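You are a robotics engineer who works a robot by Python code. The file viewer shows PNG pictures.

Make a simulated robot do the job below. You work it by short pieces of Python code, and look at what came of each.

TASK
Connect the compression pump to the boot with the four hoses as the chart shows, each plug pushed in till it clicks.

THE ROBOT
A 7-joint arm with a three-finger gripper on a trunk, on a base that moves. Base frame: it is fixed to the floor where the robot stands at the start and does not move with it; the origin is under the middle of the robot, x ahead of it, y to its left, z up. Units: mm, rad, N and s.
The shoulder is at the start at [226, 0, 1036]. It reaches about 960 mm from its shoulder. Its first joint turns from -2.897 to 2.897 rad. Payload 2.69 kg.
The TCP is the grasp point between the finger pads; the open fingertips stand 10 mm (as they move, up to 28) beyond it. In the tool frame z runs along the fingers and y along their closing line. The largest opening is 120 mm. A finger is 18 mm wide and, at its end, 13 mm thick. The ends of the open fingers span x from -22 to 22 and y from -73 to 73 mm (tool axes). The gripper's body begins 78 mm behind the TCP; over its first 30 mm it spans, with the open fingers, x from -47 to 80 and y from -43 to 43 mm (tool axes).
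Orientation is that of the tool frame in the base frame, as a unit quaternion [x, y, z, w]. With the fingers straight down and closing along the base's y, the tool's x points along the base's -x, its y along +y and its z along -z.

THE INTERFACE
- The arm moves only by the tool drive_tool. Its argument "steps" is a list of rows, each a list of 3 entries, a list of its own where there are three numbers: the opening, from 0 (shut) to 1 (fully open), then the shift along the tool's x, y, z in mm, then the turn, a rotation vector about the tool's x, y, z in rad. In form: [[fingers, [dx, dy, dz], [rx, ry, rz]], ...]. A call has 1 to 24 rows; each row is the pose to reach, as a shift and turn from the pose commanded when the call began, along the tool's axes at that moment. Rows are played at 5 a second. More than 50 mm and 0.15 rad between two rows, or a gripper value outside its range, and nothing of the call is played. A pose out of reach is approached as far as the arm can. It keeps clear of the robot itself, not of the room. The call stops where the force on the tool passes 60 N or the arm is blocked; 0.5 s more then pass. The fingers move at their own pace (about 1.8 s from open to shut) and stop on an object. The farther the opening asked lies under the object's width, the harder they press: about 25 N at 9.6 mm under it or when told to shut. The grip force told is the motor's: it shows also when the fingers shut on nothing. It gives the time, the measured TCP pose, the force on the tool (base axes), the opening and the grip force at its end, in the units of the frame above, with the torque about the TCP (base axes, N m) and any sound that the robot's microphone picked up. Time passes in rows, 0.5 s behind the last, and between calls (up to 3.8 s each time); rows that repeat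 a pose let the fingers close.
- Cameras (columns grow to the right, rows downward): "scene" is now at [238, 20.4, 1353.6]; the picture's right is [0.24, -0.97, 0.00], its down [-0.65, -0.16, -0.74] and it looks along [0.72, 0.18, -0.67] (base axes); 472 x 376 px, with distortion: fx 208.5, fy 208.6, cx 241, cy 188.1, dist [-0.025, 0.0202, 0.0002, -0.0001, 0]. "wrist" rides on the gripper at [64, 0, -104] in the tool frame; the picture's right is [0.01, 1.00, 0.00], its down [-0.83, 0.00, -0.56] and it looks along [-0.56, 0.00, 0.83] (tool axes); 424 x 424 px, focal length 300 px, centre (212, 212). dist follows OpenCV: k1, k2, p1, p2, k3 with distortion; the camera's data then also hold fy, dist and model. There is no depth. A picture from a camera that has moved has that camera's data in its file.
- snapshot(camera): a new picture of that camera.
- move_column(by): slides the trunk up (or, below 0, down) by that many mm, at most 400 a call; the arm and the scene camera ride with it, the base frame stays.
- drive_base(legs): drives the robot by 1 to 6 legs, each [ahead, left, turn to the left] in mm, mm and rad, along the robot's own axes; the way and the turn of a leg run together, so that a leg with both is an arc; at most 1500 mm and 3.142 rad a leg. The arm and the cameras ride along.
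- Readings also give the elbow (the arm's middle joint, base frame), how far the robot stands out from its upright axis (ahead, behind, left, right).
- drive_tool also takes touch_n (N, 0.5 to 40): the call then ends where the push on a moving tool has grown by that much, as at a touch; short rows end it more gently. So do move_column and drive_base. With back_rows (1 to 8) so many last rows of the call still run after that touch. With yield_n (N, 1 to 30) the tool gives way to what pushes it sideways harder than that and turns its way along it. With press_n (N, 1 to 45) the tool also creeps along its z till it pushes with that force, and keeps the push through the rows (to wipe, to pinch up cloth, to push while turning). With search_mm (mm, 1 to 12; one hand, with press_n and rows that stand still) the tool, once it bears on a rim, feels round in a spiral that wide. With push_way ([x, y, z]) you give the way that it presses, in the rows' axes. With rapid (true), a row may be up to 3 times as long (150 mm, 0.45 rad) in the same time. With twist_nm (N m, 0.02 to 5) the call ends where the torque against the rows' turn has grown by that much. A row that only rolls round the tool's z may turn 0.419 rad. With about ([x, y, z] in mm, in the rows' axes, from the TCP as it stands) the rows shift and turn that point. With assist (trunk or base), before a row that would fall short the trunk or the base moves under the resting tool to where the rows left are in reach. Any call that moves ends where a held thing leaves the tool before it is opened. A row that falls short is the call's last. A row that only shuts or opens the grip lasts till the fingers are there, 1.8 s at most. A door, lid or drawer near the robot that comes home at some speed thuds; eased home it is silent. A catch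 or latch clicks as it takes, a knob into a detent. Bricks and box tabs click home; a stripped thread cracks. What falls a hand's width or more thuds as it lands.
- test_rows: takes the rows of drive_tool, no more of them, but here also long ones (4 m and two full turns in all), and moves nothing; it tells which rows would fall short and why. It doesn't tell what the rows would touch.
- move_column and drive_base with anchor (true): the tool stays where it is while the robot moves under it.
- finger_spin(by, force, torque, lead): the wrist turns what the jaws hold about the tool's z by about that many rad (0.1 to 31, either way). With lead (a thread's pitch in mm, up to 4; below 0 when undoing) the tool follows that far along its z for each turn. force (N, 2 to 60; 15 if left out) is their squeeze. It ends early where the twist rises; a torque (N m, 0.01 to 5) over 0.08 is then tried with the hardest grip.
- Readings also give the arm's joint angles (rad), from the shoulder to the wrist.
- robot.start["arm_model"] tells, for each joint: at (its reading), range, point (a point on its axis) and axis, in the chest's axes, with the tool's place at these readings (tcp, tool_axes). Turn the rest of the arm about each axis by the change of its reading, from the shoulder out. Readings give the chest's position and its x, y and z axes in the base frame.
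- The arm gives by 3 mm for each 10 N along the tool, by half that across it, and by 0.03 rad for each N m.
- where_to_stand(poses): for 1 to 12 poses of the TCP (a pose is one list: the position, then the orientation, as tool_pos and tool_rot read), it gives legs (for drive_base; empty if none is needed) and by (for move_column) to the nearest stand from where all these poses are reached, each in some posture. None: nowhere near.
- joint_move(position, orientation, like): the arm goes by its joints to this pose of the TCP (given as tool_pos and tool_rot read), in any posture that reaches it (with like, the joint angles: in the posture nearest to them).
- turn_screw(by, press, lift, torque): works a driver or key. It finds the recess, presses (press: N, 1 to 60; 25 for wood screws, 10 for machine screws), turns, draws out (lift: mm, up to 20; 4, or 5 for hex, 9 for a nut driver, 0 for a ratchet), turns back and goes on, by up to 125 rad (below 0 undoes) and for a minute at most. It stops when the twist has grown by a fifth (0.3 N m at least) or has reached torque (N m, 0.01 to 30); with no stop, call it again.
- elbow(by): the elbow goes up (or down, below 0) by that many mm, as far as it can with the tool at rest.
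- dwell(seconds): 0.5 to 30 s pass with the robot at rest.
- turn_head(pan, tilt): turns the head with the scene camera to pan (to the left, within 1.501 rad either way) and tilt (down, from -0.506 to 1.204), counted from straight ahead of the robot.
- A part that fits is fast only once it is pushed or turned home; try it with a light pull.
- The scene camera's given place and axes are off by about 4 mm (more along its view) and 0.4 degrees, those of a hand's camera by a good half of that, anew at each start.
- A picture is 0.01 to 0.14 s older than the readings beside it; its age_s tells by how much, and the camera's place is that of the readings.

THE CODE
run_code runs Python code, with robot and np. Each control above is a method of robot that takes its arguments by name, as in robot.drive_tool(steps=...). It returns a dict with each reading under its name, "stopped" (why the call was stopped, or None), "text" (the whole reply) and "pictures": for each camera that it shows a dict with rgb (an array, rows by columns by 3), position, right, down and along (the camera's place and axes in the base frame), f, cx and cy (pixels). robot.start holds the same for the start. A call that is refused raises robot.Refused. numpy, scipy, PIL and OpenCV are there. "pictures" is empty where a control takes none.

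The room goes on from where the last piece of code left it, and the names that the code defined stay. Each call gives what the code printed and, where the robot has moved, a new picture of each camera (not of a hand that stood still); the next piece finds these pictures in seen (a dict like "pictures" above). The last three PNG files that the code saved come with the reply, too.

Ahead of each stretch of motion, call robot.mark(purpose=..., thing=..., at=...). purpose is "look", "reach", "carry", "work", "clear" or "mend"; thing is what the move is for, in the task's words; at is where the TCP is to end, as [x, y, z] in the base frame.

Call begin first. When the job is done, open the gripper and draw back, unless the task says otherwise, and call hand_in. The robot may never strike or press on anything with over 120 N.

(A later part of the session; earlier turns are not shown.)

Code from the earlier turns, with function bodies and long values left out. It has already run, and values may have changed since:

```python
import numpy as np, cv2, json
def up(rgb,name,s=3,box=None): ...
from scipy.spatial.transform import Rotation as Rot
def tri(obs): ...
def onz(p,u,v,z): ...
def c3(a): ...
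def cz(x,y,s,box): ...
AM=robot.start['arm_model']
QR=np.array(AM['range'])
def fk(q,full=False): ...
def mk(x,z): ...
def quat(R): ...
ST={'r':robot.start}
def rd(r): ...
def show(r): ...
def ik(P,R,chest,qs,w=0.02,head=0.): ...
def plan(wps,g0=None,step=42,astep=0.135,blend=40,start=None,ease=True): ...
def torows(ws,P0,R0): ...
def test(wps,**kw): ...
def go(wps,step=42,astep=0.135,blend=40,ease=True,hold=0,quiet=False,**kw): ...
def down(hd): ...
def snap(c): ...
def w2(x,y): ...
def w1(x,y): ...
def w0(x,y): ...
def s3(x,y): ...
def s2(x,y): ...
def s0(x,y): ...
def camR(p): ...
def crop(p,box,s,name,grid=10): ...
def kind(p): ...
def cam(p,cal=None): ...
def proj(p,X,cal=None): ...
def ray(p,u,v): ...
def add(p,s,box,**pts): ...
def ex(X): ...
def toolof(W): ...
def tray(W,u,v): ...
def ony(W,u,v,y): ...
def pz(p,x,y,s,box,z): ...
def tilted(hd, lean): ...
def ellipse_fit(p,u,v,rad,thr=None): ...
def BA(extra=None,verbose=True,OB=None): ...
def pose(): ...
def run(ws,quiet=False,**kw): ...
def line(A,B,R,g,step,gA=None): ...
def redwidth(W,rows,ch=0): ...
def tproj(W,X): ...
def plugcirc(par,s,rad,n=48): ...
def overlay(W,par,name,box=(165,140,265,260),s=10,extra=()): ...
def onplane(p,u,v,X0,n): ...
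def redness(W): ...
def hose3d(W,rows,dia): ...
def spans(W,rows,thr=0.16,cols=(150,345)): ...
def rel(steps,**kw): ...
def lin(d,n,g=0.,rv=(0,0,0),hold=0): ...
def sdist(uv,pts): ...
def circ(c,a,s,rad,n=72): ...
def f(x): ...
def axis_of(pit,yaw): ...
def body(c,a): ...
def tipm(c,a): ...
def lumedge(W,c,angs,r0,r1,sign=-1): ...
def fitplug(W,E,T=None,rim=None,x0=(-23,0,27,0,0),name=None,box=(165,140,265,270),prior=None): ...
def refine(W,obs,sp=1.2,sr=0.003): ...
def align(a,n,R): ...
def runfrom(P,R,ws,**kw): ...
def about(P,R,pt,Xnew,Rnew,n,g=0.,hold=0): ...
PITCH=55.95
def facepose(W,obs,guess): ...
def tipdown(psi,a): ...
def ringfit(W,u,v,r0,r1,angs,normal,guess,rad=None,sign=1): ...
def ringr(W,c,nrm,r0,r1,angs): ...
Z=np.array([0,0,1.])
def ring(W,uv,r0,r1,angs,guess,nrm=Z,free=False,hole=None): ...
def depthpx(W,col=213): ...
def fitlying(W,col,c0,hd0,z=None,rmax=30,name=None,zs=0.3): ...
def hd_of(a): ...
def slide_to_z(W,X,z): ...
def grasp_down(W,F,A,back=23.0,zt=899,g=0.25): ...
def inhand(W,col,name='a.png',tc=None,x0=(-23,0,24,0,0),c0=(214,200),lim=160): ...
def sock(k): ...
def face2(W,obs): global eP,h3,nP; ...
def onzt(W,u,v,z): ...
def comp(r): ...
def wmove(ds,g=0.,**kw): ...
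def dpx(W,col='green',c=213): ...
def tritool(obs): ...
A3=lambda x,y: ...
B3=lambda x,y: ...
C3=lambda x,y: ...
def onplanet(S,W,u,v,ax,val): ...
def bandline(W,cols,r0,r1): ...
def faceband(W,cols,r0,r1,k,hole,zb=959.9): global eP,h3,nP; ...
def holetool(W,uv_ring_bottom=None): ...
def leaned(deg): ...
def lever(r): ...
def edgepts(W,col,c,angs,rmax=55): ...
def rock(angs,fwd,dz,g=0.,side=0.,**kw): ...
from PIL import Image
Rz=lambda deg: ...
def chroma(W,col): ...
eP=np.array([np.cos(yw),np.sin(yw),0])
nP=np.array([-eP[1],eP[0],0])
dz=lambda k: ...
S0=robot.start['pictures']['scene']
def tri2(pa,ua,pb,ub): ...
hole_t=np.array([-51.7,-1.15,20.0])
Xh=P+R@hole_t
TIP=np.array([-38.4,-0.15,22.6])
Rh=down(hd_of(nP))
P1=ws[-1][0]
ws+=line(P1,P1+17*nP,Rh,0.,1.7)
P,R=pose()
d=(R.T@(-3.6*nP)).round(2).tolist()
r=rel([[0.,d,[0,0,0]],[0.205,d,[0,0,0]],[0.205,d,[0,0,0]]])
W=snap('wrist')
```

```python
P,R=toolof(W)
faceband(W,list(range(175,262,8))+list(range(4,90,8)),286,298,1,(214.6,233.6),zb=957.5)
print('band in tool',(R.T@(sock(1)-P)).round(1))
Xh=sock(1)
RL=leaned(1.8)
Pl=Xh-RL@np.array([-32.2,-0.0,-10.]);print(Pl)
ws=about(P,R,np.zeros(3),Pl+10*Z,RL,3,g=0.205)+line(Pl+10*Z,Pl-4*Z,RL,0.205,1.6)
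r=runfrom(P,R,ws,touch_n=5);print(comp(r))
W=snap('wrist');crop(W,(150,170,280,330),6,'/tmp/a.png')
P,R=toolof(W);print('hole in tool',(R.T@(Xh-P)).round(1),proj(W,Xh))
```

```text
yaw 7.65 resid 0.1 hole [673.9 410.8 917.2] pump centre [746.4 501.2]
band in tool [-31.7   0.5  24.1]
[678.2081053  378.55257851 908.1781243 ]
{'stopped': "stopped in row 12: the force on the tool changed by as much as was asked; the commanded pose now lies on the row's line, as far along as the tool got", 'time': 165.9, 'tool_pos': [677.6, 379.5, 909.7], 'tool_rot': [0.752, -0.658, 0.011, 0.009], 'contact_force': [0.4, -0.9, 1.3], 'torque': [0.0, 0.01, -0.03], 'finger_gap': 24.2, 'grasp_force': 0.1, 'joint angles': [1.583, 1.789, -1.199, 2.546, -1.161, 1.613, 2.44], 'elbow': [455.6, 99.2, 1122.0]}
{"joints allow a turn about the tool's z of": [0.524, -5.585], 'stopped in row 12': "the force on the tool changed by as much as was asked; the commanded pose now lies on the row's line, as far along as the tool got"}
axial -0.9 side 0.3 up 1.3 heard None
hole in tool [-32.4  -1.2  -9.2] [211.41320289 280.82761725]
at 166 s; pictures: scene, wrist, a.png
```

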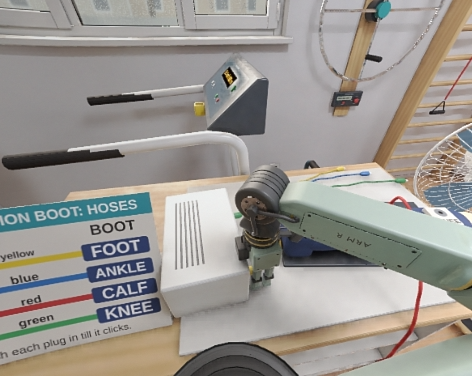

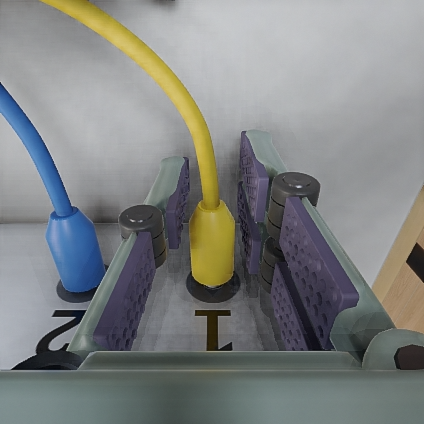

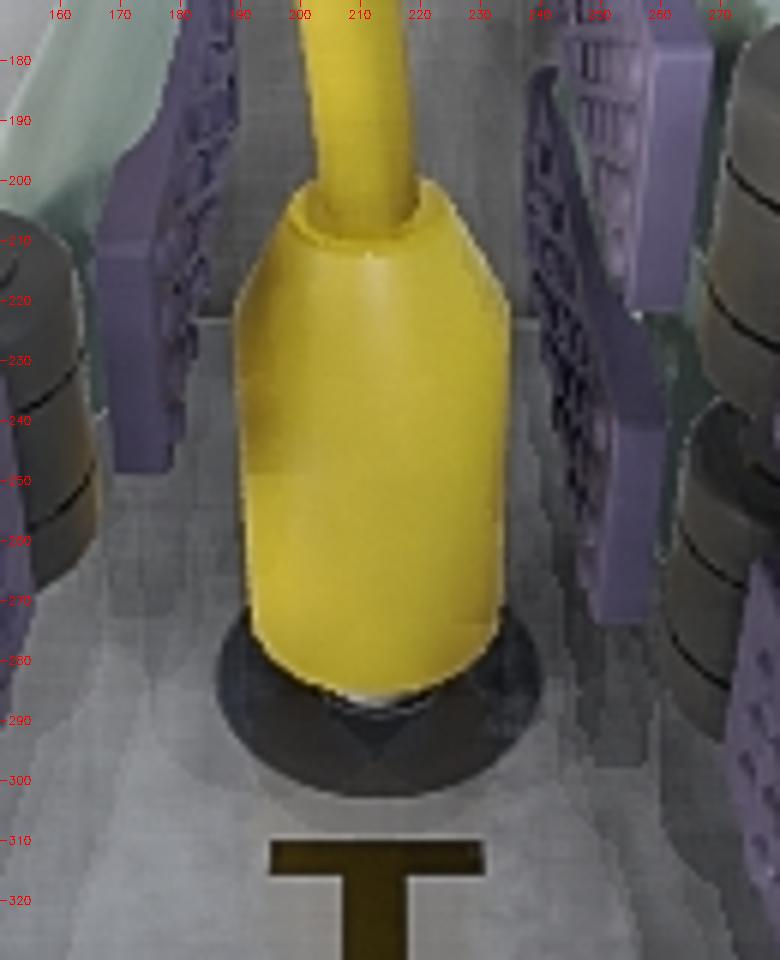

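```python
P,R=pose()
dz=lambda k:(R.T@np.array([0,0,-k])+np.array([0,-0.5,0])).round(2).tolist()
r=rel([[0.205,dz(3),[0,0,0]],[0.205,dz(6),[0,0,0]],[0.205,dz(8),[0,0,0]],[0.,dz(8),[0,0,0]],[0.,dz(8),[0,0,0]],[0.,dz(8),[0,0,0]]]);print(comp(r));lever(r)
Fz=r['mean force'][2]
if 14<Fz<27 and r['finger_gap']>14:
    r=rock([.015,.03,.045,.06,.07,.07,.07],[.9,1.8,2.6,3.2,3.5,3.5,3.5],[0]*7);lever(r)
W=snap('wrist');crop(W,(150,170,280,330),6,'/tmp/a.png');print(pose()[1][:,2])
```

```text
{'stopped': None, 'time': 167.6, 'tool_pos': [678.7, 381.9, 906.7], 'tool_rot': [0.753, -0.658, 0.004, 0.001], 'contact_force': [-0.6, 3.3, 21.8], 'torque': [0.74, 0.16, 0.02], 'finger_gap': 16.5, 'grasp_force': 24.8, 'joint angles': [1.588, 1.777, -1.204, 2.543, -1.157, 1.604, 2.431], 'elbow': [455.9, 100.5, 1118.4]}
{'mean force': [-1.4, 2.8, 21.67], "joints allow a turn about the tool's z of": [0.524, -5.585]}
axial 3.0 side -1.0 up 21.7 heard None
Me 0.75 contact ahead of TCP if 80 mm up: 45.8 Mn 0.06
None [677.2, 386.3, 906.9] 17.2 [0.41, 0.23, 0.09] axial -7.7 side 0.5 up 22.8 heard snap
Me 0.44 contact ahead of TCP if 80 mm up: -7.7 Mn 0.17
[-0.0061768   0.05277064 -0.99858756]
at 169 s; pictures: scene, wrist, a.png
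```

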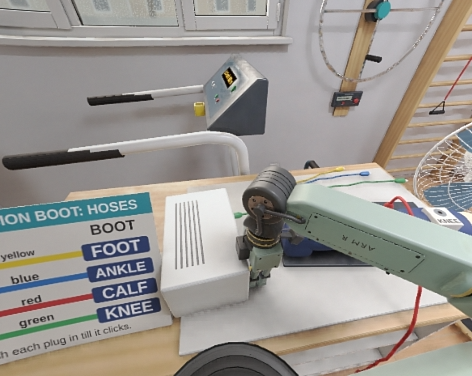

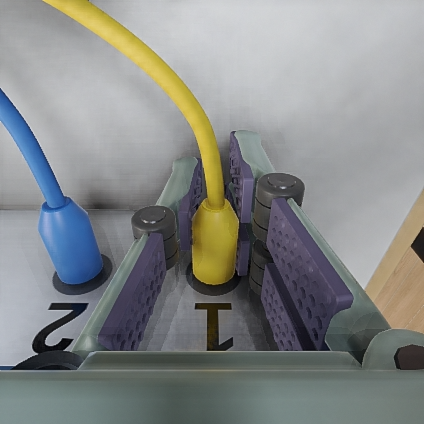

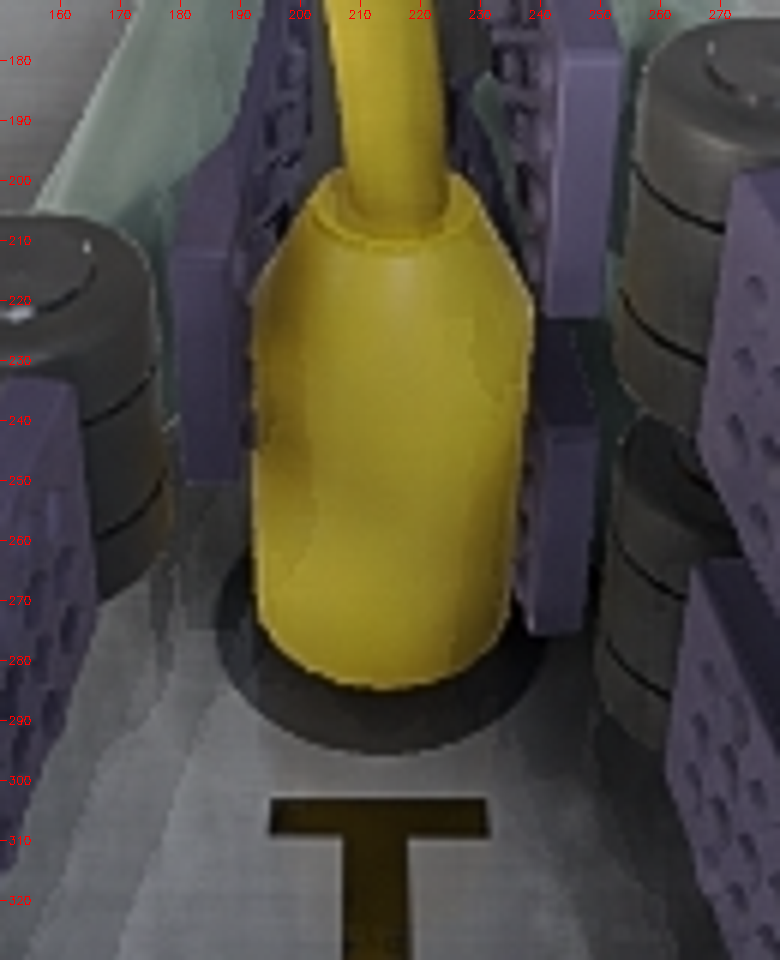

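```python
robot.mark(purpose='work',thing='yellow plug in socket 1: light pull to check',at=[678,383,907])
r=wmove([-2*nP+3.2*Z,-3.8*nP+6.5*Z,-5.3*nP+8.6*Z,-6*nP+8.6*Z,-6*nP+8.6*Z])
W=snap('wrist');crop(W,(150,170,280,330),6,'/tmp/a.png')
if r.get('heard') is None:
    P,R=pose();robot.mark(purpose='clear',thing='yellow plug in socket 1',at=[679,378,965])
    d=(R.T@(1.5*nP)).round(2).tolist()
    r=rel([[0.215,d,[0,0,0]]])
S=snap('scene');crop(S,(300,240,472,376),5.5,'/tmp/s.png')
```

```text
None [677.0, 384.8, 906.6] 17.2 [-0.1, 0.1, -0.09] axial 8.4 side 2.8 up -1.1 heard None
{'stopped': None, 'time': 170.9, 'tool_pos': [677.2, 384.7, 906.7], 'tool_rot': [0.752, -0.659, -0.015, -0.013], 'contact_force': [-0.3, 0.3, 0.3], 'torque': [0.03, 0.01, 0.03], 'finger_gap': 25.7, 'grasp_force': 0.2, 'joint angles': [1.602, 1.754, -1.204, 2.538, -1.14, 1.592, 2.412], 'elbow': [447.9, 97.9, 1110.0]}
{"joints allow a turn about the tool's z of": [0.524, -5.585]}
at 171 s; pictures: scene, wrist, a.png, s.png
```

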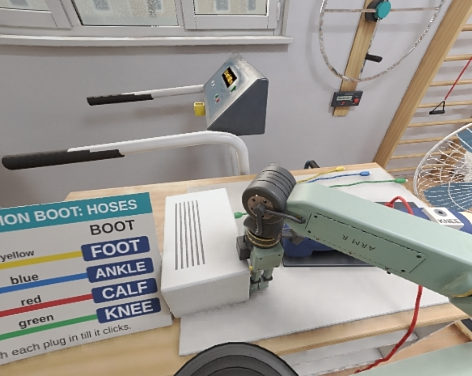

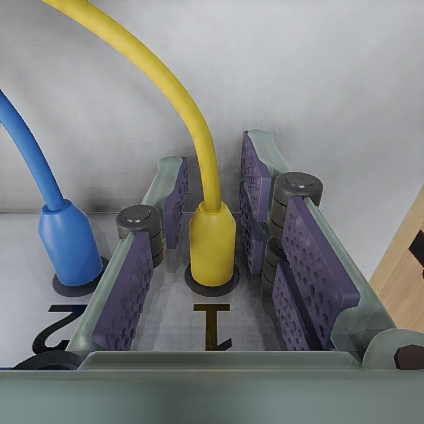

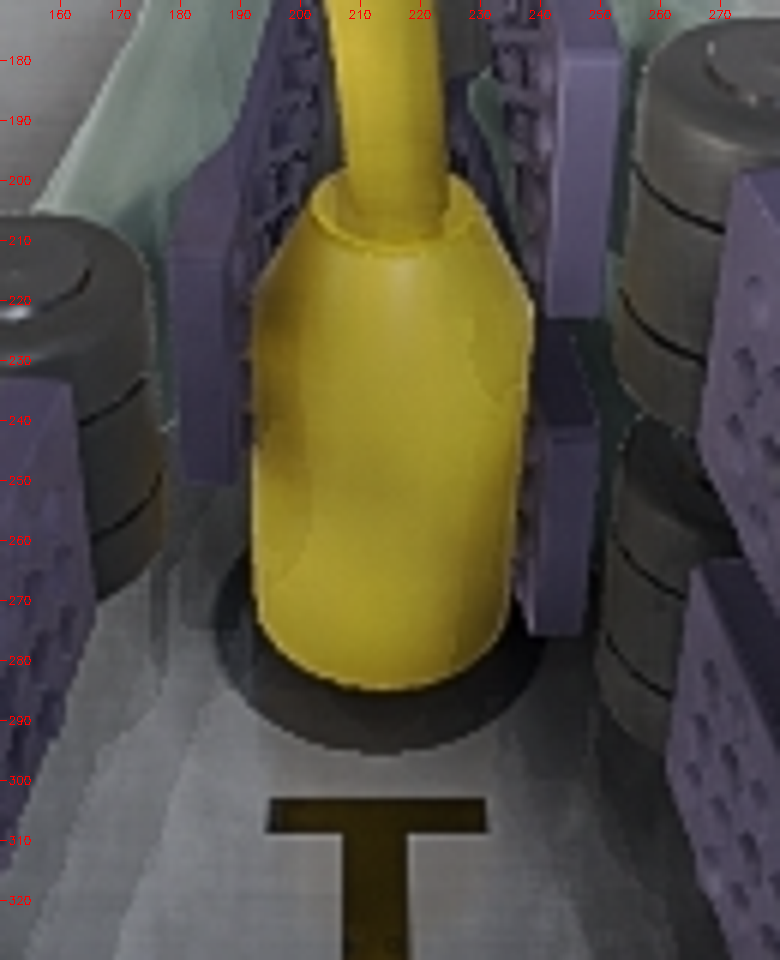

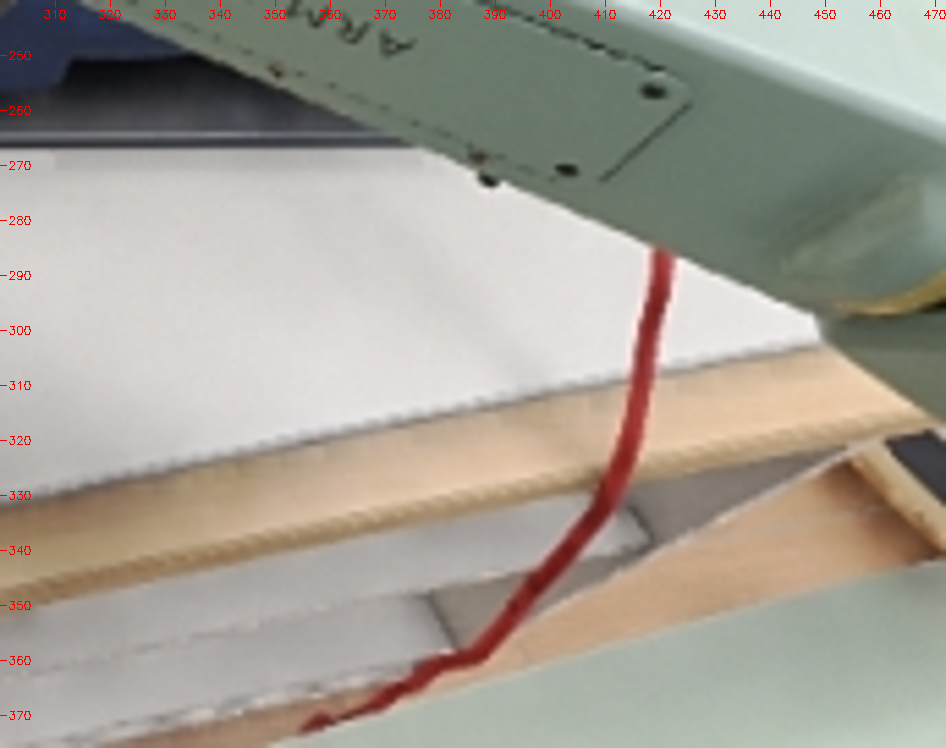

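```python
print(QR)
S=snap('scene')
print('hose at table edge',onz(S,414,322,863))
for z in (560,600,640,680): print(z,onz(S,358,371.5,z))
def horiz(psi,th=0):
    p,t=np.radians(psi),np.radians(th);z=np.array([np.cos(p)*np.cos(t),np.sin(p)*np.cos(t),-np.sin(t)]);x=np.array([np.cos(p)*np.sin(t),np.sin(p)*np.sin(t),np.cos(t)])
    return np.stack([x,np.cross(z,x),z],1)
T=np.array([540,70,600.])
for psi in (-60,-40,-20,0,20,40):
    Rr=horiz(psi);q=Rot.from_matrix(Rr).as_quat()
    print(psi,robot.where_to_stand(poses=[list(T)+list(q),list(T-90*Rr[:,2])+list(q)])['text'][:300].replace('\n',' | '))
r=ST['r'];q0=np.array(r['joint angles']);ch=np.array(r['chest position'])
for back in (0,150,300):
  for dz in (-100,-250,-400):
    for psi in (-40,-20,0,20):
        q,ep,er,el=ik(T,horiz(psi),ch+[-back,0,dz],np.array([1.9,1.3,-1.2,2.0,-0.5,1.8,1.]))
        print(back,dz,psi,q.round(2),round(ep,1),round(er,2),el.round())
```

```text
[[-2.86234  2.86234]
 [-1.15192  2.16421]
 [-2.56563  2.56563]
 [ 0.03491  2.56563]
 [-2.86234  2.86234]
 [-2.00713  2.00713]
 [-3.00197  3.00197]]
hose at table edge [561.   68.7 863. ]
560 [531.1  92.6 560. ]
600 [526.7 110.2 600. ]
640 [522.4 127.7 640. ]
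680 [518.1 145.3 680. ]
-60 legs: [] | by: 0.0
-40 legs: [[-75.0, 0.0, 0.0]] | by: 0.0
-20 legs: [[-75.0, 75.0, 0.0]] | by: 0.0
0 legs: [[0.0, 0.0, -0.262]] | by: 0.0
20 legs: [[-75.0, -75.0, 0.0], [0.0, 0.0, -0.262]] | by: 0.0
40 legs: [[0.0, -150.0, 0.0], [0.0, 0.0, -0.262]] | by: -100.0
0 -100 -40 [ 2.78  0.84 -2.56  2.56 -2.85  1.8   0.03] 248.1 1.02 [636. 192. 783.]
0 -100 -20 [ 2.64  0.8  -2.56  2.56 -2.85  1.83  0.06] 298.9 1.23 [667. 228. 771.]
0 -100 0 [ 2.85  1.15 -2.56  2.56 -2.85  0.78 -0.68] 406.2 1.24 [633. 153. 890.]
0 -100 20 [ 2.85 -0.05  0.91  2.54 -1.91  1.97  2.15] 0.0 0.0 [475. 316. 599.]
0 -250 -40 [ 2.84  1.08 -2.56  2.56 -2.85  1.73 -0.06] 295.4 1.06 [634. 158. 718.]
0 -250 -20 [ 2.81  1.17 -2.56  2.56 -2.85  1.51 -0.16] 345.3 1.25 [645. 160. 747.]
0 -250 0 [ 2.85  1.42 -2.56  2.56 -2.85  0.66 -0.6 ] 477.1 1.1 [632. 155. 840.]
0 -250 20 [ 2.85  0.2   0.92  2.56 -1.77  2.    2.5 ] 58.4 0.13 [513. 251. 491.]
0 -400 -40 [ 2.85  2.15 -2.56  2.56 -1.73  0.75 -1.14] 381.0 0.99 [566. 266. 913.]
0 -400 -20 [ 2.85  2.15 -2.56  2.56 -1.57  0.45 -1.5 ] 425.8 1.06 [566. 266. 913.]
0 -400 0 [ 2.85  0.67  1.    2.56 -1.73  2.   -2.99] 99.5 0.62 [568. 157. 468.]
0 -400 20 [ 2.85  0.54  0.91  2.56 -1.72  2.    2.88] 92.8 0.22 [558. 177. 430.]
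150 -100 -40 [ 2.71  1.02 -2.56  2.56 -2.85  1.51 -0.14] 187.3 0.81 [518. 190. 846.]
150 -100 -20 [ 2.85  1.22 -2.56  2.56 -2.85  0.83 -0.51] 264.7 0.93 [484. 151. 918.]
150 -100 0 [ 2.85  1.37 -2.56  2.56 -2.85  0.17 -0.87] 343.4 0.9 [483. 152. 969.]
150 -100 20 [ 2.85 -0.16  0.45  2.56 -1.79  1.52  2.14] 3.9 0.01 [320. 346. 588.]
150 -250 -40 [ 2.73  1.25 -2.56  2.56 -2.85  1.45 -0.21] 241.9 0.8 [518. 177. 776.]
150 -250 -20 [ 2.85  1.47 -2.56  2.56 -2.85  0.71 -0.48] 331.7 0.79 [480. 157. 858.]
150 -250 0 [ 2.85  1.67 -2.56  2.56 -2.85 -0.12 -0.76] 397.6 0.7 [469. 176. 925.]
150 -250 20 [ 2.53  0.37  1.11  2.56 -2.15  1.98  2.34] 50.7 0.12 [451. 257. 527.]
150 -400 -40 [ 2.85  2.06 -2.56  2.56 -2.    0.5  -0.99] 310.3 0.69 [428. 245. 891.]
150 -400 -20 [ 2.85  2.15 -2.56  2.56 -1.62  0.14 -1.52] 342.2 0.77 [416. 266. 913.]
150 -400 0 [ 2.85  0.69  0.63  2.56 -1.94  1.88 -2.99] 116.5 0.59 [429. 154. 484.]
150 -400 20 [ 2.69  0.61  0.85  2.56 -2.02  1.97  2.73] 73.2 0.18 [461. 192. 452.]
300 -100 -40 [ 2.67  1.19 -2.56  2.56 -2.85  1.19 -0.28] 126.3 0.59 [385. 193. 907.]
300 -100 -20 [ 2.85  1.4  -2.56  2.56 -2.85  0.39 -0.63] 186.1 0.73 [333. 153. 980.]
300 -100 0 [ 2.85  1.48 -2.56  2.56 -2.85 -0.06 -0.88] 220.4 0.8 [ 330.  158. 1009.]
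300 -100 20 [ 2.5   0.83 -1.09  0.05 -0.52  1.59  1.24] 0.0 0.0 [416. 256. 824.]
300 -250 -40 [ 2.68  1.4  -2.56  2.56 -2.85  1.11 -0.32] 177.4 0.53 [379. 192. 833.]
300 -250 -20 [ 2.85  1.64 -2.56  2.56 -2.85  0.23 -0.57] 237.5 0.56 [321. 172. 915.]
300 -250 0 [ 2.85  1.73 -2.56  2.56 -2.85 -0.23 -0.75] 254.6 0.66 [314. 184. 946.]
300 -250 20 [ 2.85  0.09  0.1   2.56 -1.77  1.24  2.4 ] 28.1 0.07 [224. 277. 478.]
300 -400 -40 [ 2.81  1.75 -2.56  2.56 -2.85  0.68 -0.4 ] 234.9 0.33 [325. 195. 800.]
300 -400 -20 [ 2.85  1.92 -2.56  2.56 -2.85  0.06 -0.47] 262.5 0.38 [296. 215. 853.]
300 -400 0 [ 2.85  2.02 -2.56  2.56 -2.85 -0.37 -0.57] 268.8 0.53 [284. 235. 880.]
300 -400 20 [ 2.85  0.38  0.12  2.56 -1.78  1.31  2.69] 47.5 0.12 [264. 209. 397.]
at 171 s; pictures: scene, wrist
```

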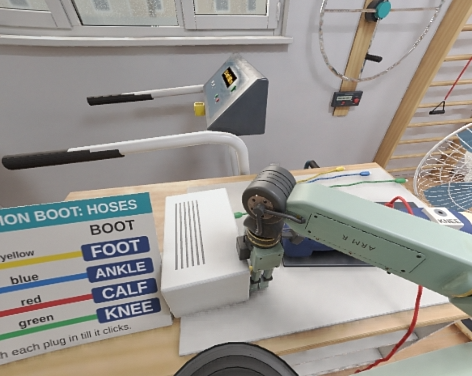

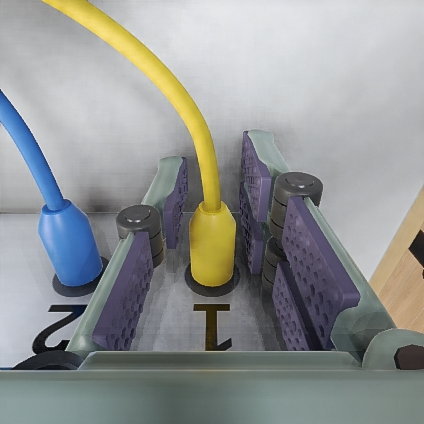

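```python
am=robot.start['arm_model'];print(am)
p,Rt,pts,ax=fk(np.zeros(7),True);print(np.round(pts,0),np.round(ax,2),p,Rt.round(2))
p,Rt,pts,ax=fk(q0,True);print(np.round(pts+ch,0))
```

```text
{'at': [-0.21817, 2.13768, -1.10235, 1.48458, -0.98122, 2.00992, -1.16291], 'range': [[-2.86234, 2.86234], [-1.15192, 2.16421], [-2.56563, 2.56563], [0.03491, 2.56563], [-2.86234, 2.86234], [-2.00713, 2.00713], [-3.00197, 3.00197]], 'point': [[100.0, 0.0, 100.0], [100.0, 0.0, 0.0], [188.9, 19.7, 58.0], [381.3, 94.6, 206.8], [370.4, 194.3, 273.5], [282.9, 397.8, 377.7], [282.8, 397.8, 307.7]], 'axis': [[0.0, 0.0, -1.0], [0.2165, -0.9763, 0.0], [0.8236, 0.1826, 0.537], [-0.3701, -0.5445, 0.7527], [-0.3574, 0.8313, 0.4257], [-0.9185, -0.3954, 0.0011], [-0.0012, 0.0, -1.0]], 'slides': [False, False, False, False, False, False, False], 'tcp': [282.6, 397.8, 142.3], 'tool_axes': [[-1.0, 0.0013, 0.0012], [0.0013, 1.0, 0.0], [-0.0012, 0.0, -1.0]]}
[[ 100.    0.  100.]
 [ 100.    0.    0.]
 [  90.   39. -100.]
 [  62.  163. -321.]
 [  75.   65. -389.]
 [  91.  -87. -580.]
 [  96. -104. -648.]] [[ 0.    0.   -1.  ]
 [ 0.97  0.25  0.  ]
 [-0.09  0.36 -0.93]
 [ 0.99  0.15 -0.04]
 [ 0.07 -0.62 -0.78]
 [ 1.    0.03  0.06]
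 [ 0.07 -0.25 -0.97]] [ 107.02236221 -145.24350752 -807.91321373] [[-0.43  0.9   0.07]
 [ 0.87  0.43 -0.25]
 [-0.25 -0.05 -0.97]]
[[ 430.  449. 1132.]
 [ 430.  449. 1032.]
 [ 519.  469. 1090.]
 [ 711.  544. 1239.]
 [ 700.  643. 1306.]
 [ 613.  847. 1410.]
 [ 613.  847. 1340.]]
at 171 s; pictures: none, as the robot has not moved
```

```python
q0=np.array(AM['at']);qn=np.array(r['joint angles'])
p,Rt,pts,ax=fk(qn,True);print(np.round(pts+ch,0),p+ch)
def track(poses,chs,q,heads=None,show_=False):
    out=[]
    for i,((P_,R_),c_) in enumerate(zip(poses,chs)):
        q,ep,er,el=ik(P_,R_,c_,q,head=0. if heads is None else heads[i]);out.append((q,ep,er,el))
    return out
P,R=pose()
for back in (0,120,250):
  for dz in (0,-120,-250):
    for psi in (-60,-40,-20,0):
        Rr=horiz(psi)
        ws=plan([(np.array([660,350,1000.]),down(-70),0),(np.array([470,170,930.]),horiz(psi,70),0),(T-70*Rr[:,2],Rr,0),(T,Rr,0)],step=40)
        n=len(ws);chs=[ch+np.array([-back*min(1,2*i/n),0,dz*max(0,2*i/n-1)]) for i in range(n)]
        o=track([(w[0],w[1]) for w in ws],chs,qn)
        print(back,dz,psi,o[-1][0].round(2),'maxerr',round(max(x[1] for x in o),1),round(max(x[2] for x in o),2),o[-1][3].round())
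```

```text
[[ 430.  449. 1132.]
 [ 430.  449. 1032.]
 [ 427.  343. 1052.]
 [ 452.   96. 1110.]
 [ 543.  173. 1130.]
 [ 679.  377. 1142.]
 [ 678.  379. 1072.]] [677.36280094 385.53495531 906.72439287]
0 0 -60 [ 0.44 -0.77  0.43  1.94 -2.34 -0.38 -0.46] maxerr 80.1 0.18 [219. 533. 750.]
0 0 -40 [ 2.7  -0.51 -0.46  1.84 -1.79  1.54 -1.76] maxerr 54.0 0.1 [569. 498. 702.]
0 0 -20 [ 2.01 -0.2  -0.06  1.66 -1.59  1.59 -1.67] maxerr 45.8 0.04 [447. 481. 672.]
0 0 0 [ 2.76  0.04 -0.91  1.44 -1.57  1.86 -1.68] maxerr 30.4 0.03 [406. 409. 673.]
0 -120 -60 [ 2.85 -0.9  -0.52  2.27 -1.95  1.41 -1.7 ] maxerr 81.8 0.19 [688. 507. 676.]
0 -120 -40 [ 2.83 -0.6  -0.59  2.16 -1.88  1.66 -1.51] maxerr 47.8 0.11 [607. 485. 610.]
0 -120 -20 [ 2.43 -0.24 -0.42  1.98 -1.64  1.69 -1.38] maxerr 33.0 0.04 [479. 473. 566.]
0 -120 0 [ 2.79  0.02 -0.91  1.76 -1.49  1.87 -1.36] maxerr 14.2 0.03 [413. 413. 562.]
0 -250 -60 [ 2.85 -0.92 -0.69  2.56 -2.13  1.44 -1.41] maxerr 86.3 0.2 [696. 505. 567.]
0 -250 -40 [ 2.83 -0.53 -0.72  2.44 -1.91  1.63 -1.14] maxerr 43.1 0.11 [587. 476. 481.]
0 -250 -20 [ 2.38 -0.13 -0.42  2.23 -1.59  1.63 -1.03] maxerr 17.0 0.04 [451. 449. 445.]
0 -250 0 [ 2.76  0.16 -0.94  2.   -1.33  1.73 -1.04] maxerr 12.2 0.03 [368. 393. 451.]
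120 0 -60 [ 1.2   1.48 -2.56  2.01 -2.85  2.    2.67] maxerr 97.9 0.45 [456. 124. 972.]
120 0 -40 [ 2.83  0.87 -2.51  1.85 -1.93 -0.54 -0.62] maxerr 54.2 0.26 [ 72. 350. 778.]
120 0 -20 [ 2.53  1.1  -2.46  1.71 -2.27 -0.67 -0.06] maxerr 15.7 0.04 [ 71. 254. 843.]
120 0 0 [ 2.78 -0.08 -1.12  1.5  -1.65  1.66 -1.67] maxerr 0.0 0.0 [332. 423. 672.]
120 -120 -60 [ 1.27  1.78 -2.56  2.32 -2.85  2.    2.69] maxerr 90.0 0.37 [434. 112. 968.]
120 -120 -40 [ 2.77  1.07 -2.43  2.17 -1.43 -0.55 -1.  ] maxerr 66.1 0.28 [ 35. 317. 728.]
120 -120 -20 [ 2.51  1.37 -2.43  2.03 -1.93 -0.63 -0.26] maxerr 15.5 0.04 [ 45. 224. 824.]
120 -120 0 [ 2.8  -0.11 -1.13  1.82 -1.65  1.69 -1.37] maxerr 0.0 0.0 [345. 427. 563.]
120 -250 -60 [ 1.32  2.09 -2.56  2.56 -2.85  1.95  2.75] maxerr 94.9 0.27 [411. 138. 960.]
120 -250 -40 [ 2.85  0.92 -1.98  2.4  -2.85  0.38  0.55] maxerr 71.4 0.24 [ 53. 339. 577.]
120 -250 -20 [ 2.59  1.56 -2.24  2.29 -1.71 -0.5  -0.31] maxerr 16.2 0.04 [ 17. 238. 779.]
120 -250 0 [ 2.61  0.1  -1.07  2.06 -1.51  1.5  -1.03] maxerr 0.0 0.0 [282. 396. 446.]
250 0 -60 [ 1.    1.44 -2.56  1.73 -2.85  1.88  2.65] maxerr 56.4 0.31 [387. 162. 956.]
250 0 -40 [ 2.75  0.52 -2.36  1.73 -1.79 -0.37 -0.95] maxerr 44.6 0.21 [ 46. 366. 707.]
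250 0 -20 [ 2.47  0.74 -2.2   1.64 -2.55 -0.36  0.02] maxerr 0.0 0.0 [ 20. 284. 753.]
250 0 0 [ 2.56  0.34 -1.69  1.44 -1.1   0.93 -1.78] maxerr 0.0 0.0 [102. 355. 692.]
250 -120 -60 [ 1.08  1.72 -2.56  2.05 -2.85  1.9   2.66] maxerr 43.8 0.22 [368. 141. 948.]
250 -120 -40 [ 2.85  0.45 -2.18  1.98 -2.85  0.14  0.08] maxerr 43.5 0.2 [ 55. 382. 591.]
250 -120 -20 [ 2.57  0.8  -2.12  1.95 -2.43 -0.09 -0.06] maxerr 0.0 0.0 [ -9. 291. 659.]
250 -120 0 [ 2.63  0.41 -1.72  1.76 -1.26  0.85 -1.42] maxerr 0.0 0.0 [ 75. 350. 590.]
250 -250 -60 [ 1.14  2.03 -2.56  2.29 -2.85  1.84  2.69] maxerr 26.8 0.13 [339. 153. 939.]
250 -250 -40 [ 2.85  0.35 -2.05  2.28 -2.85  0.53  0.06] maxerr 37.7 0.16 [ 85. 388. 462.]
250 -250 -20 [ 2.61  0.73 -1.9   2.2  -2.33  0.27 -0.1 ] maxerr 0.0 0.0 [ -2. 302. 530.]
250 -250 0 [ 2.43  0.33 -1.36  2.   -1.55  0.99 -0.99] maxerr 0.0 0.0 [108. 342. 465.]
at 171 s; pictures: none, as the robot has not moved
```

```python
rng=np.random.default_rng(0)
def sols(P_,R_,c_,head=0.,n=25,seed=None):
    out=[]
    for i in range(n):
        qs=np.array([rng.uniform(0,2.6),rng.uniform(0.2,1.9),rng.uniform(-1.8,0.2),rng.uniform(1,2.3),rng.uniform(-2,0.5),rng.uniform(0.5,1.8),rng.uniform(-2,2)])
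        q_,ep,er,el=ik(P_,R_,c_,qs,w=0.01,head=head)
        if ep<1 and er<0.01: out.append((q_,el,np.min(np.minimum(q_-QR[:,0],QR[:,1]-q_))))
    return sorted(out,key=lambda x:-x[2])
T=np.array([535,75,585.])
for bx,by in ((-20,446),(-20,300),(-100,330),(60,300),(-100,200)):
    c_=np.array([bx+127,by+3.5,1035.])
    for psi in (-15,5):
        s=sols(T,horiz(psi),c_,n=14)
        print(bx,by,psi,len(s))
        for q_,el,m in s[:14:4]: print('    ',q_.round(2),el.round(),round(m,2))
```

```text
-20 446 -15 14
     [ 1.03 -0.16  0.19  1.58 -1.44  0.97 -1.75] [189. 466. 674.] 0.99
     [ 1.67 -0.17 -0.34  1.58 -1.54  1.07 -1.74] [221. 476. 674.] 0.94
     [ 2.04 -0.2  -0.62  1.58 -1.62  1.15 -1.75] [245. 480. 677.] 0.83
     [ 2.77  0.56 -2.16  1.58 -0.51  0.5  -2.22] [ 56. 358. 719.] 0.1
-20 446 5 13
     [ 1.94  0.07 -0.65  1.35 -1.5   1.39 -1.74] [208. 391. 678.] 0.62
     [ 1.7   0.06 -0.39  1.35 -1.52  1.41 -1.73] [213. 393. 678.] 0.6
     [ 1.18  0.06  0.17  1.35 -1.56  1.44 -1.73] [223. 395. 678.] 0.57
     [ 2.47  0.17 -1.32  1.35 -1.35  1.27 -1.75] [174. 379. 682.] 0.39
-20 300 -15 8
     [ 1.04 -0.51 -0.    1.85 -1.33  0.8  -1.91] [133. 429. 704.] 0.64
     [ 1.23 -0.52 -0.1   1.85 -1.42  0.89 -1.88] [161. 444. 705.] 0.63
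-20 300 5 12
     [ 0.9  -0.34  0.21  1.72 -1.43  1.2  -1.76] [147. 367. 684.] 0.81
     [ 1.94 -0.39 -0.46  1.72 -1.74  1.56 -1.77] [260. 398. 690.] 0.45
     [ 2.85  0.67 -2.41  1.72 -0.63  0.66 -2.15] [ 19. 223. 737.] 0.01
-100 330 -15 14
     [ 0.77 -0.32  0.04  1.72 -1.28  0.57 -1.9 ] [ 68. 389. 682.] 0.83
     [ 1.17 -0.34 -0.23  1.72 -1.43  0.7  -1.85] [101. 416. 684.] 0.82
     [ 1.73 -0.42 -0.56  1.72 -1.63  0.92 -1.84] [165. 450. 695.] 0.73
     [-0.54 -0.6   0.72  1.72  0.56  0.3   2.99] [-16. 221. 722.] 0.01
-100 330 5 14
     [ 0.76 -0.16  0.21  1.58 -1.45  1.07 -1.74] [104. 345. 674.] 0.94
     [ 1.54 -0.18 -0.43  1.58 -1.59  1.2  -1.74] [141. 366. 675.] 0.81
     [ 2.7   0.43 -2.17  1.58 -0.92  0.69 -1.94] [ 19. 251. 700.] 0.16
     [ 1.74  1.2  -2.56  1.58  1.27  0.91  2.94] [ 91.  10. 876.] 0.01
60 300 -15 8
     [ 1.51 -0.58 -0.03  1.88 -1.49  1.23 -1.86] [278. 472. 715.] 0.57
     [ 1.77 -0.6  -0.14  1.88 -1.6   1.38 -1.85] [326. 472. 717.] 0.56
60 300 5 11
     [ 1.11 -0.39  0.25  1.75 -1.45  1.45 -1.77] [233. 394. 689.] 0.55
     [ 1.57 -0.37 -0.04  1.75 -1.59  1.62 -1.76] [288. 401. 687.] 0.38
     [ 2.85  0.89 -2.48  1.75 -0.33  0.74 -2.38] [ 42. 208. 786.] 0.01
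-100 200 -15 10
     [ 0.67 -0.53 -0.15  1.85 -0.9   0.36 -2.35] [ 11. 303. 707.] 0.62
     [ 1.31 -0.64 -0.41  1.85 -1.43  0.69 -2.07] [ 92. 390. 727.] 0.51
     [-0.07 -0.54  0.2   1.85  0.58  0.28  2.69] [-29. 186. 709.] 0.31
-100 200 5 14
     [ 0.68 -0.43  0.02  1.79  1.78 -0.8   1.29] [ 36. 276. 693.] 0.73
     [ 1.25 -0.46 -0.3   1.79 -1.58  1.05 -1.83] [ 96. 331. 698.] 0.69
     [ 1.53 -0.51 -0.44  1.79 -1.69  1.19 -1.84] [136. 353. 706.] 0.64
     [ 2.59  0.65 -2.56  1.79 -0.05  0.35 -2.75] [-29.  84. 731.] 0.01
at 171 s; pictures: none, as the robot has not moved
```

```python
P,R=pose()
S_old=snap('scene')
r=go([(P+[0,-3,25],R,0.215),(P+[-2,-14,85],down(-78),0.3)],step=30,blend=15)
robot.mark(purpose='reach',thing='red hose, its free plug hanging at the table front',at=[535,80,590])
r=rd(robot.drive_base(legs=[[-230,0,0]]));show(r);print(r['robot x, y, heading'],r['chest position'])
S=snap('scene');crop(S,(270,200,400,330),7,'/tmp/s.png')
```

```text
{'stopped': None, 'time': 172.1, 'tool_pos': [675.8, 369.7, 990.9], 'tool_rot': [0.778, -0.629, 0.003, 0.0], 'contact_force': [0.5, -0.3, 0.1], 'torque': [-0.01, -0.02, 0.01], 'finger_gap': 35.6, 'grasp_force': 0.0, 'joint angles': [1.611, 1.829, -0.967, 2.412, -0.948, 1.747, 2.292], 'elbow': [442.8, 105.3, 1142.6]}
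{"joints allow a turn about the tool's z of": [0.524, -5.411]}
{'stopped': None, 'time': 174.1, 'tool_pos': [445.0, 369.8, 990.9], 'tool_rot': [0.777, -0.629, 0.003, 0.0], 'contact_force': [0.5, -0.6, -0.7], 'torque': [-0.02, -0.05, 0.03], 'finger_gap': 35.6, 'grasp_force': 0.0, 'joint angles': [1.611, 1.829, -0.969, 2.412, -0.948, 1.747, 2.293], 'elbow': [212.6, 107.0, 1142.7]}
[-24.7, 451.1, -0.007] [99.8, 450.3, 1032.2]
at 174 s; pictures: scene, wrist, s.png
```

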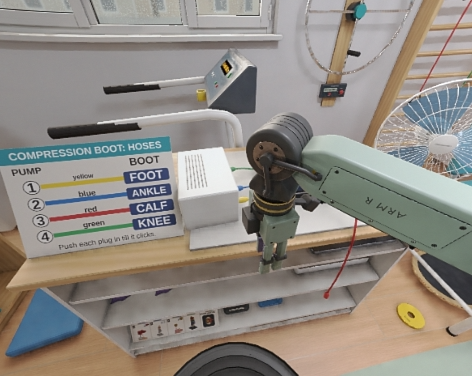

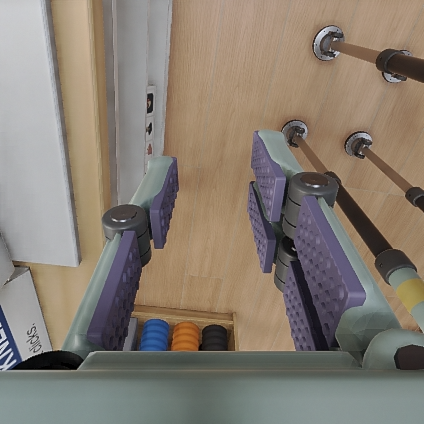

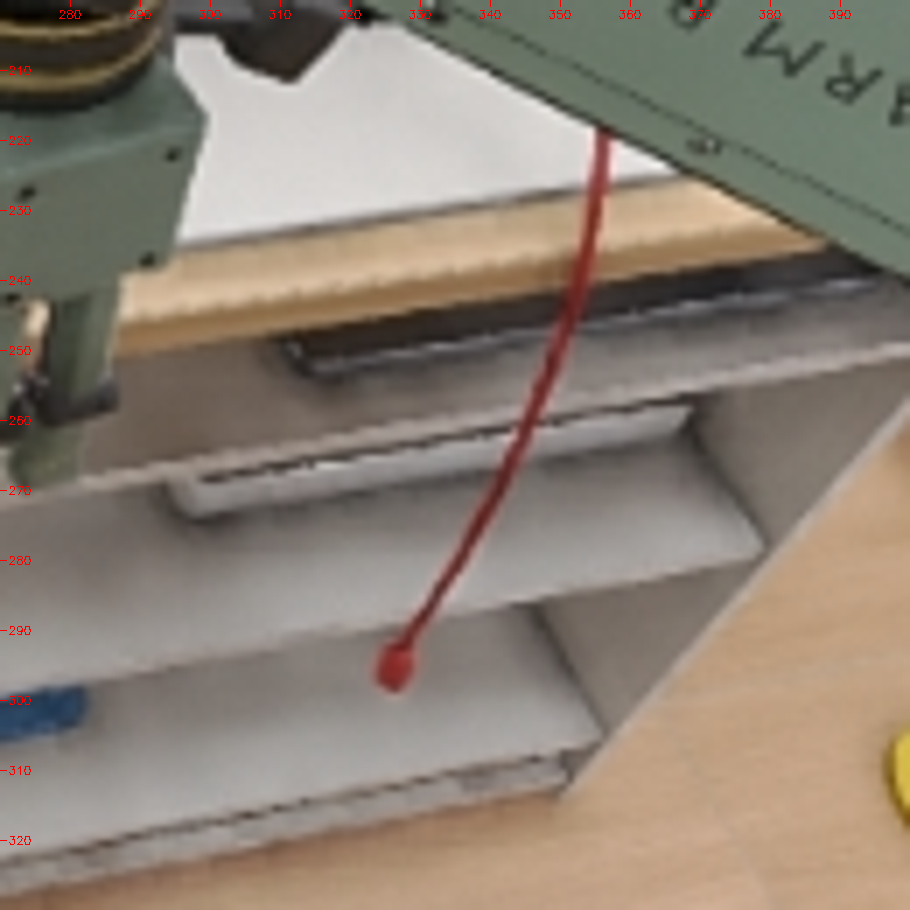

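```python
def blob(S,box,col='red',th=0.12):
    c=chroma(S,col)[box[1]:box[3],box[0]:box[2]];v,u=np.nonzero(c>th);k=v>=v.max()-6
    return np.array([u[k].mean()+box[0]+.5,v[k].mean()+box[1]+.5])
for i in range(3):
    S=snap('scene');print(blob(S,(310,280,345,310)).round(1),S.get('age_s'))
uv=blob(S,(310,280,345,310))
for z in (520,560,600,640,680): print(z,onz(S,*uv,z))
print('edge',onz(S,353,238,861),onz(S,300,243,861))
print('side panel foot',onz(S,350,314,0), 'from start', tri2(S0,(303,340),S,(350,314)))
print('shelf corners',[onplane(S,u,v,onz(S,350,314,0),np.array([0.998,0.065,0])).round() for u,v in ((398,250),(379,279),(356,306),(300,265),(300,295))])
Image.fromarray(S['rgb']).resize((944,752),Image.LANCZOS).save('/tmp/s.png')
print(tri2(S_old,(358,371.5),S,(327,293)))
```

```text
[326.6 295.2] 0.053
[326.6 295.2] 0.053
[326.6 295.2] 0.053
520 [529.1  77.5 520. ]
560 [514.1  94.9 560. ]
600 [499.1 112.4 600. ]
640 [484.  129.9 640. ]
680 [469.  147.4 680. ]
edge [545.8  85.1 861. ] [545.4 242.4 861. ]
side panel foot [ 607.5 -243.1    0. ] from start (array([ 591.8, -225.7,   33.9]), np.float64(11.4))
shelf corners [array([ 604., -196.,  669.]), array([ 607., -229.,  431.]), array([ 607., -235.,  121.]), array([579., 197., 677.]), array([582., 146., 414.])]
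(array([534.9,  75.9, 524.9]), np.float64(2.5))
at 174 s; pictures: s.png
```

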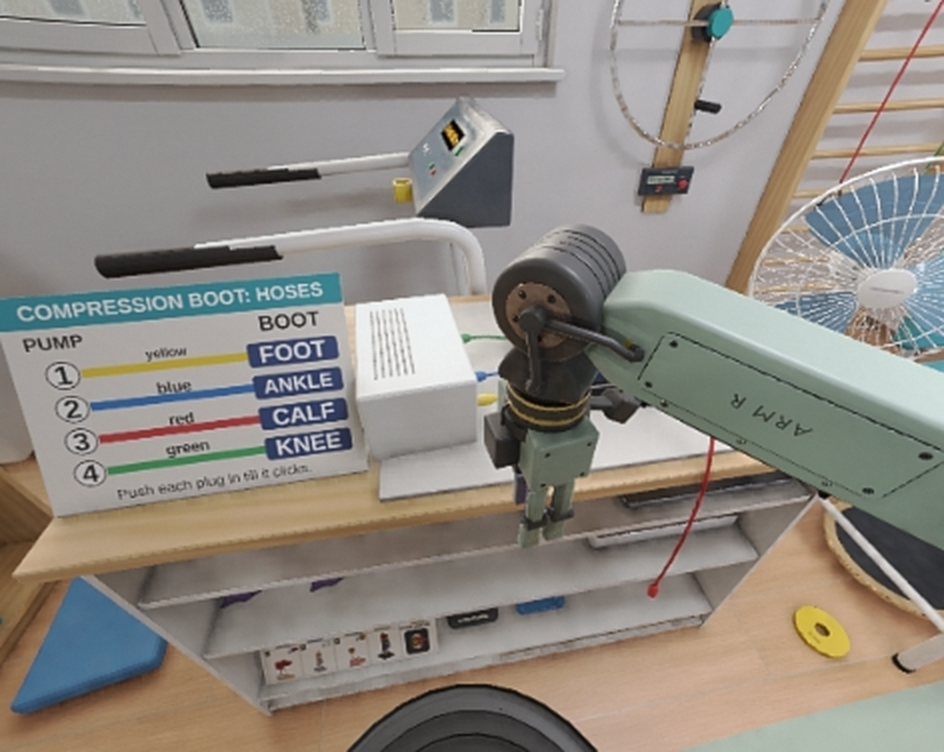

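```python
T=np.array([533,76,520.])
Rr=horiz(-12);Hh=T-80*Rr[:,2]
wps=[(np.array([425,230,900.]),horiz(-35,78),0.45),(np.array([415,130,700.]),horiz(-18,42),0.55),(Hh,Rr,0.55)]
test(wps,blend=60)
r=ST['r'];ch=np.array(r['chest position']);qn=np.array(r['joint angles'])
ws=plan(wps,blend=60)
o=track([(w[0],w[1]) for w in ws],[ch]*len(ws),qn)
for w,x in zip(ws,o): print(w[0].round(),x[0].round(2),round(x[1],1),x[3].round())
s=sols(T,Rr,ch,n=16)
for q_,el,m in s[::3]: print('    ',q_.round(2),el.round(),round(m,2))
```

```text
18 rows; would fall short: row 7, 8, 9, 10, 11, 12, 13, 14, 15, 16, 17, 18 (row 7: joint 4 at its end (1 is at the shoulder); short by 11.0 mm and 0.035 rad; another posture of the arm reaches the last pose; with assist the robot looks for a place from which the rows are in reach)
[444. 357. 983.] [ 1.64  1.79 -0.98  2.43 -0.99  1.77  2.2 ] 0.0 [ 205.  102. 1129.]
[440. 333. 967.] [ 1.69  1.71 -1.    2.46 -1.08  1.81  2.03] 0.0 [ 188.   96. 1103.]
[437. 310. 952.] [ 1.74  1.64 -1.02  2.49 -1.17  1.84  1.85] 0.0 [ 168.   93. 1077.]
[433. 286. 936.] [ 1.81  1.57 -1.05  2.51 -1.27  1.86  1.64] 0.0 [ 145.   93. 1050.]
[430. 263. 921.] [ 1.88  1.5  -1.08  2.52 -1.37  1.87  1.43] 0.0 [ 121.   97. 1025.]
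[427. 240. 901.] [ 1.96  1.44 -1.14  2.54 -1.48  1.85  1.2 ] 0.0 [ 94. 106. 999.]
[424. 219. 874.] [ 2.2   1.86 -1.38  2.56 -1.48  1.27  0.99] 4.6 [  25.  153. 1141.]
[422. 200. 839.] [ 2.27  2.15 -1.64  2.56 -1.58  0.77  0.9 ] 14.3 [  33.  196. 1228.]
[420. 181. 803.] [ 2.25  2.15 -1.88  2.56 -1.93  0.55  0.99] 16.8 [  32.  192. 1222.]
[418. 163. 766.] [ 2.35  1.9  -1.99  2.56 -2.3   0.59  0.98] 8.8 [ -21.  183. 1133.]
[417. 146. 730.] [ 2.45  1.7  -2.11  2.51 -2.56  0.54  0.9 ] 0.0 [ -58.  198. 1062.]
[419. 131. 694.] [ 2.52  1.55 -2.22  2.4  -2.73  0.39  0.8 ] 0.0 [ -76.  218. 1004.]
[424. 122. 661.] [ 2.59  1.39 -2.29  2.27 -2.85  0.24  0.72] 0.0 [-85. 245. 945.]
[431. 115. 630.] [ 2.65  1.24 -2.34  2.13 -2.85  0.06  0.56] 0.0 [-82. 272. 892.]
[438. 109. 598.] [ 2.67  1.12 -2.38  1.95 -2.85 -0.15  0.46] 0.0 [-67. 287. 851.]
[445. 102. 566.] [ 2.65  1.   -2.4   1.75 -2.85 -0.38  0.39] 0.0 [-44. 292. 817.]
[452.  96. 534.] [ 2.58  0.88 -2.38  1.51 -2.85 -0.63  0.35] 0.0 [-10. 290. 784.]
[455.  93. 520.] [ 2.54  0.83 -2.37  1.39 -2.85 -0.75  0.34] 0.0 [  9. 289. 771.]
     [ 0.79 -0.07  0.43  1.3  -1.34  1.05 -1.96] [194. 435. 671.] 0.95
     [ 1.2  -0.06  0.06  1.3  -1.38  1.08 -1.95] [202. 438. 671.] 0.93
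     [ 1.86 -0.07 -0.54  1.3  -1.45  1.13 -1.94] [216. 442. 671.] 0.88
     [ 2.08 -0.09 -0.73  1.3  -1.48  1.15 -1.94] [223. 444. 671.] 0.78
     [ 2.71  0.39 -2.    1.3  -0.68  0.74 -2.21] [101. 370. 694.] 0.15
     [-1.36 -1.12  0.47  1.3   1.44  1.12  2.99] [152. 143. 848.] 0.01
at 174 s; pictures: scene, wrist
```

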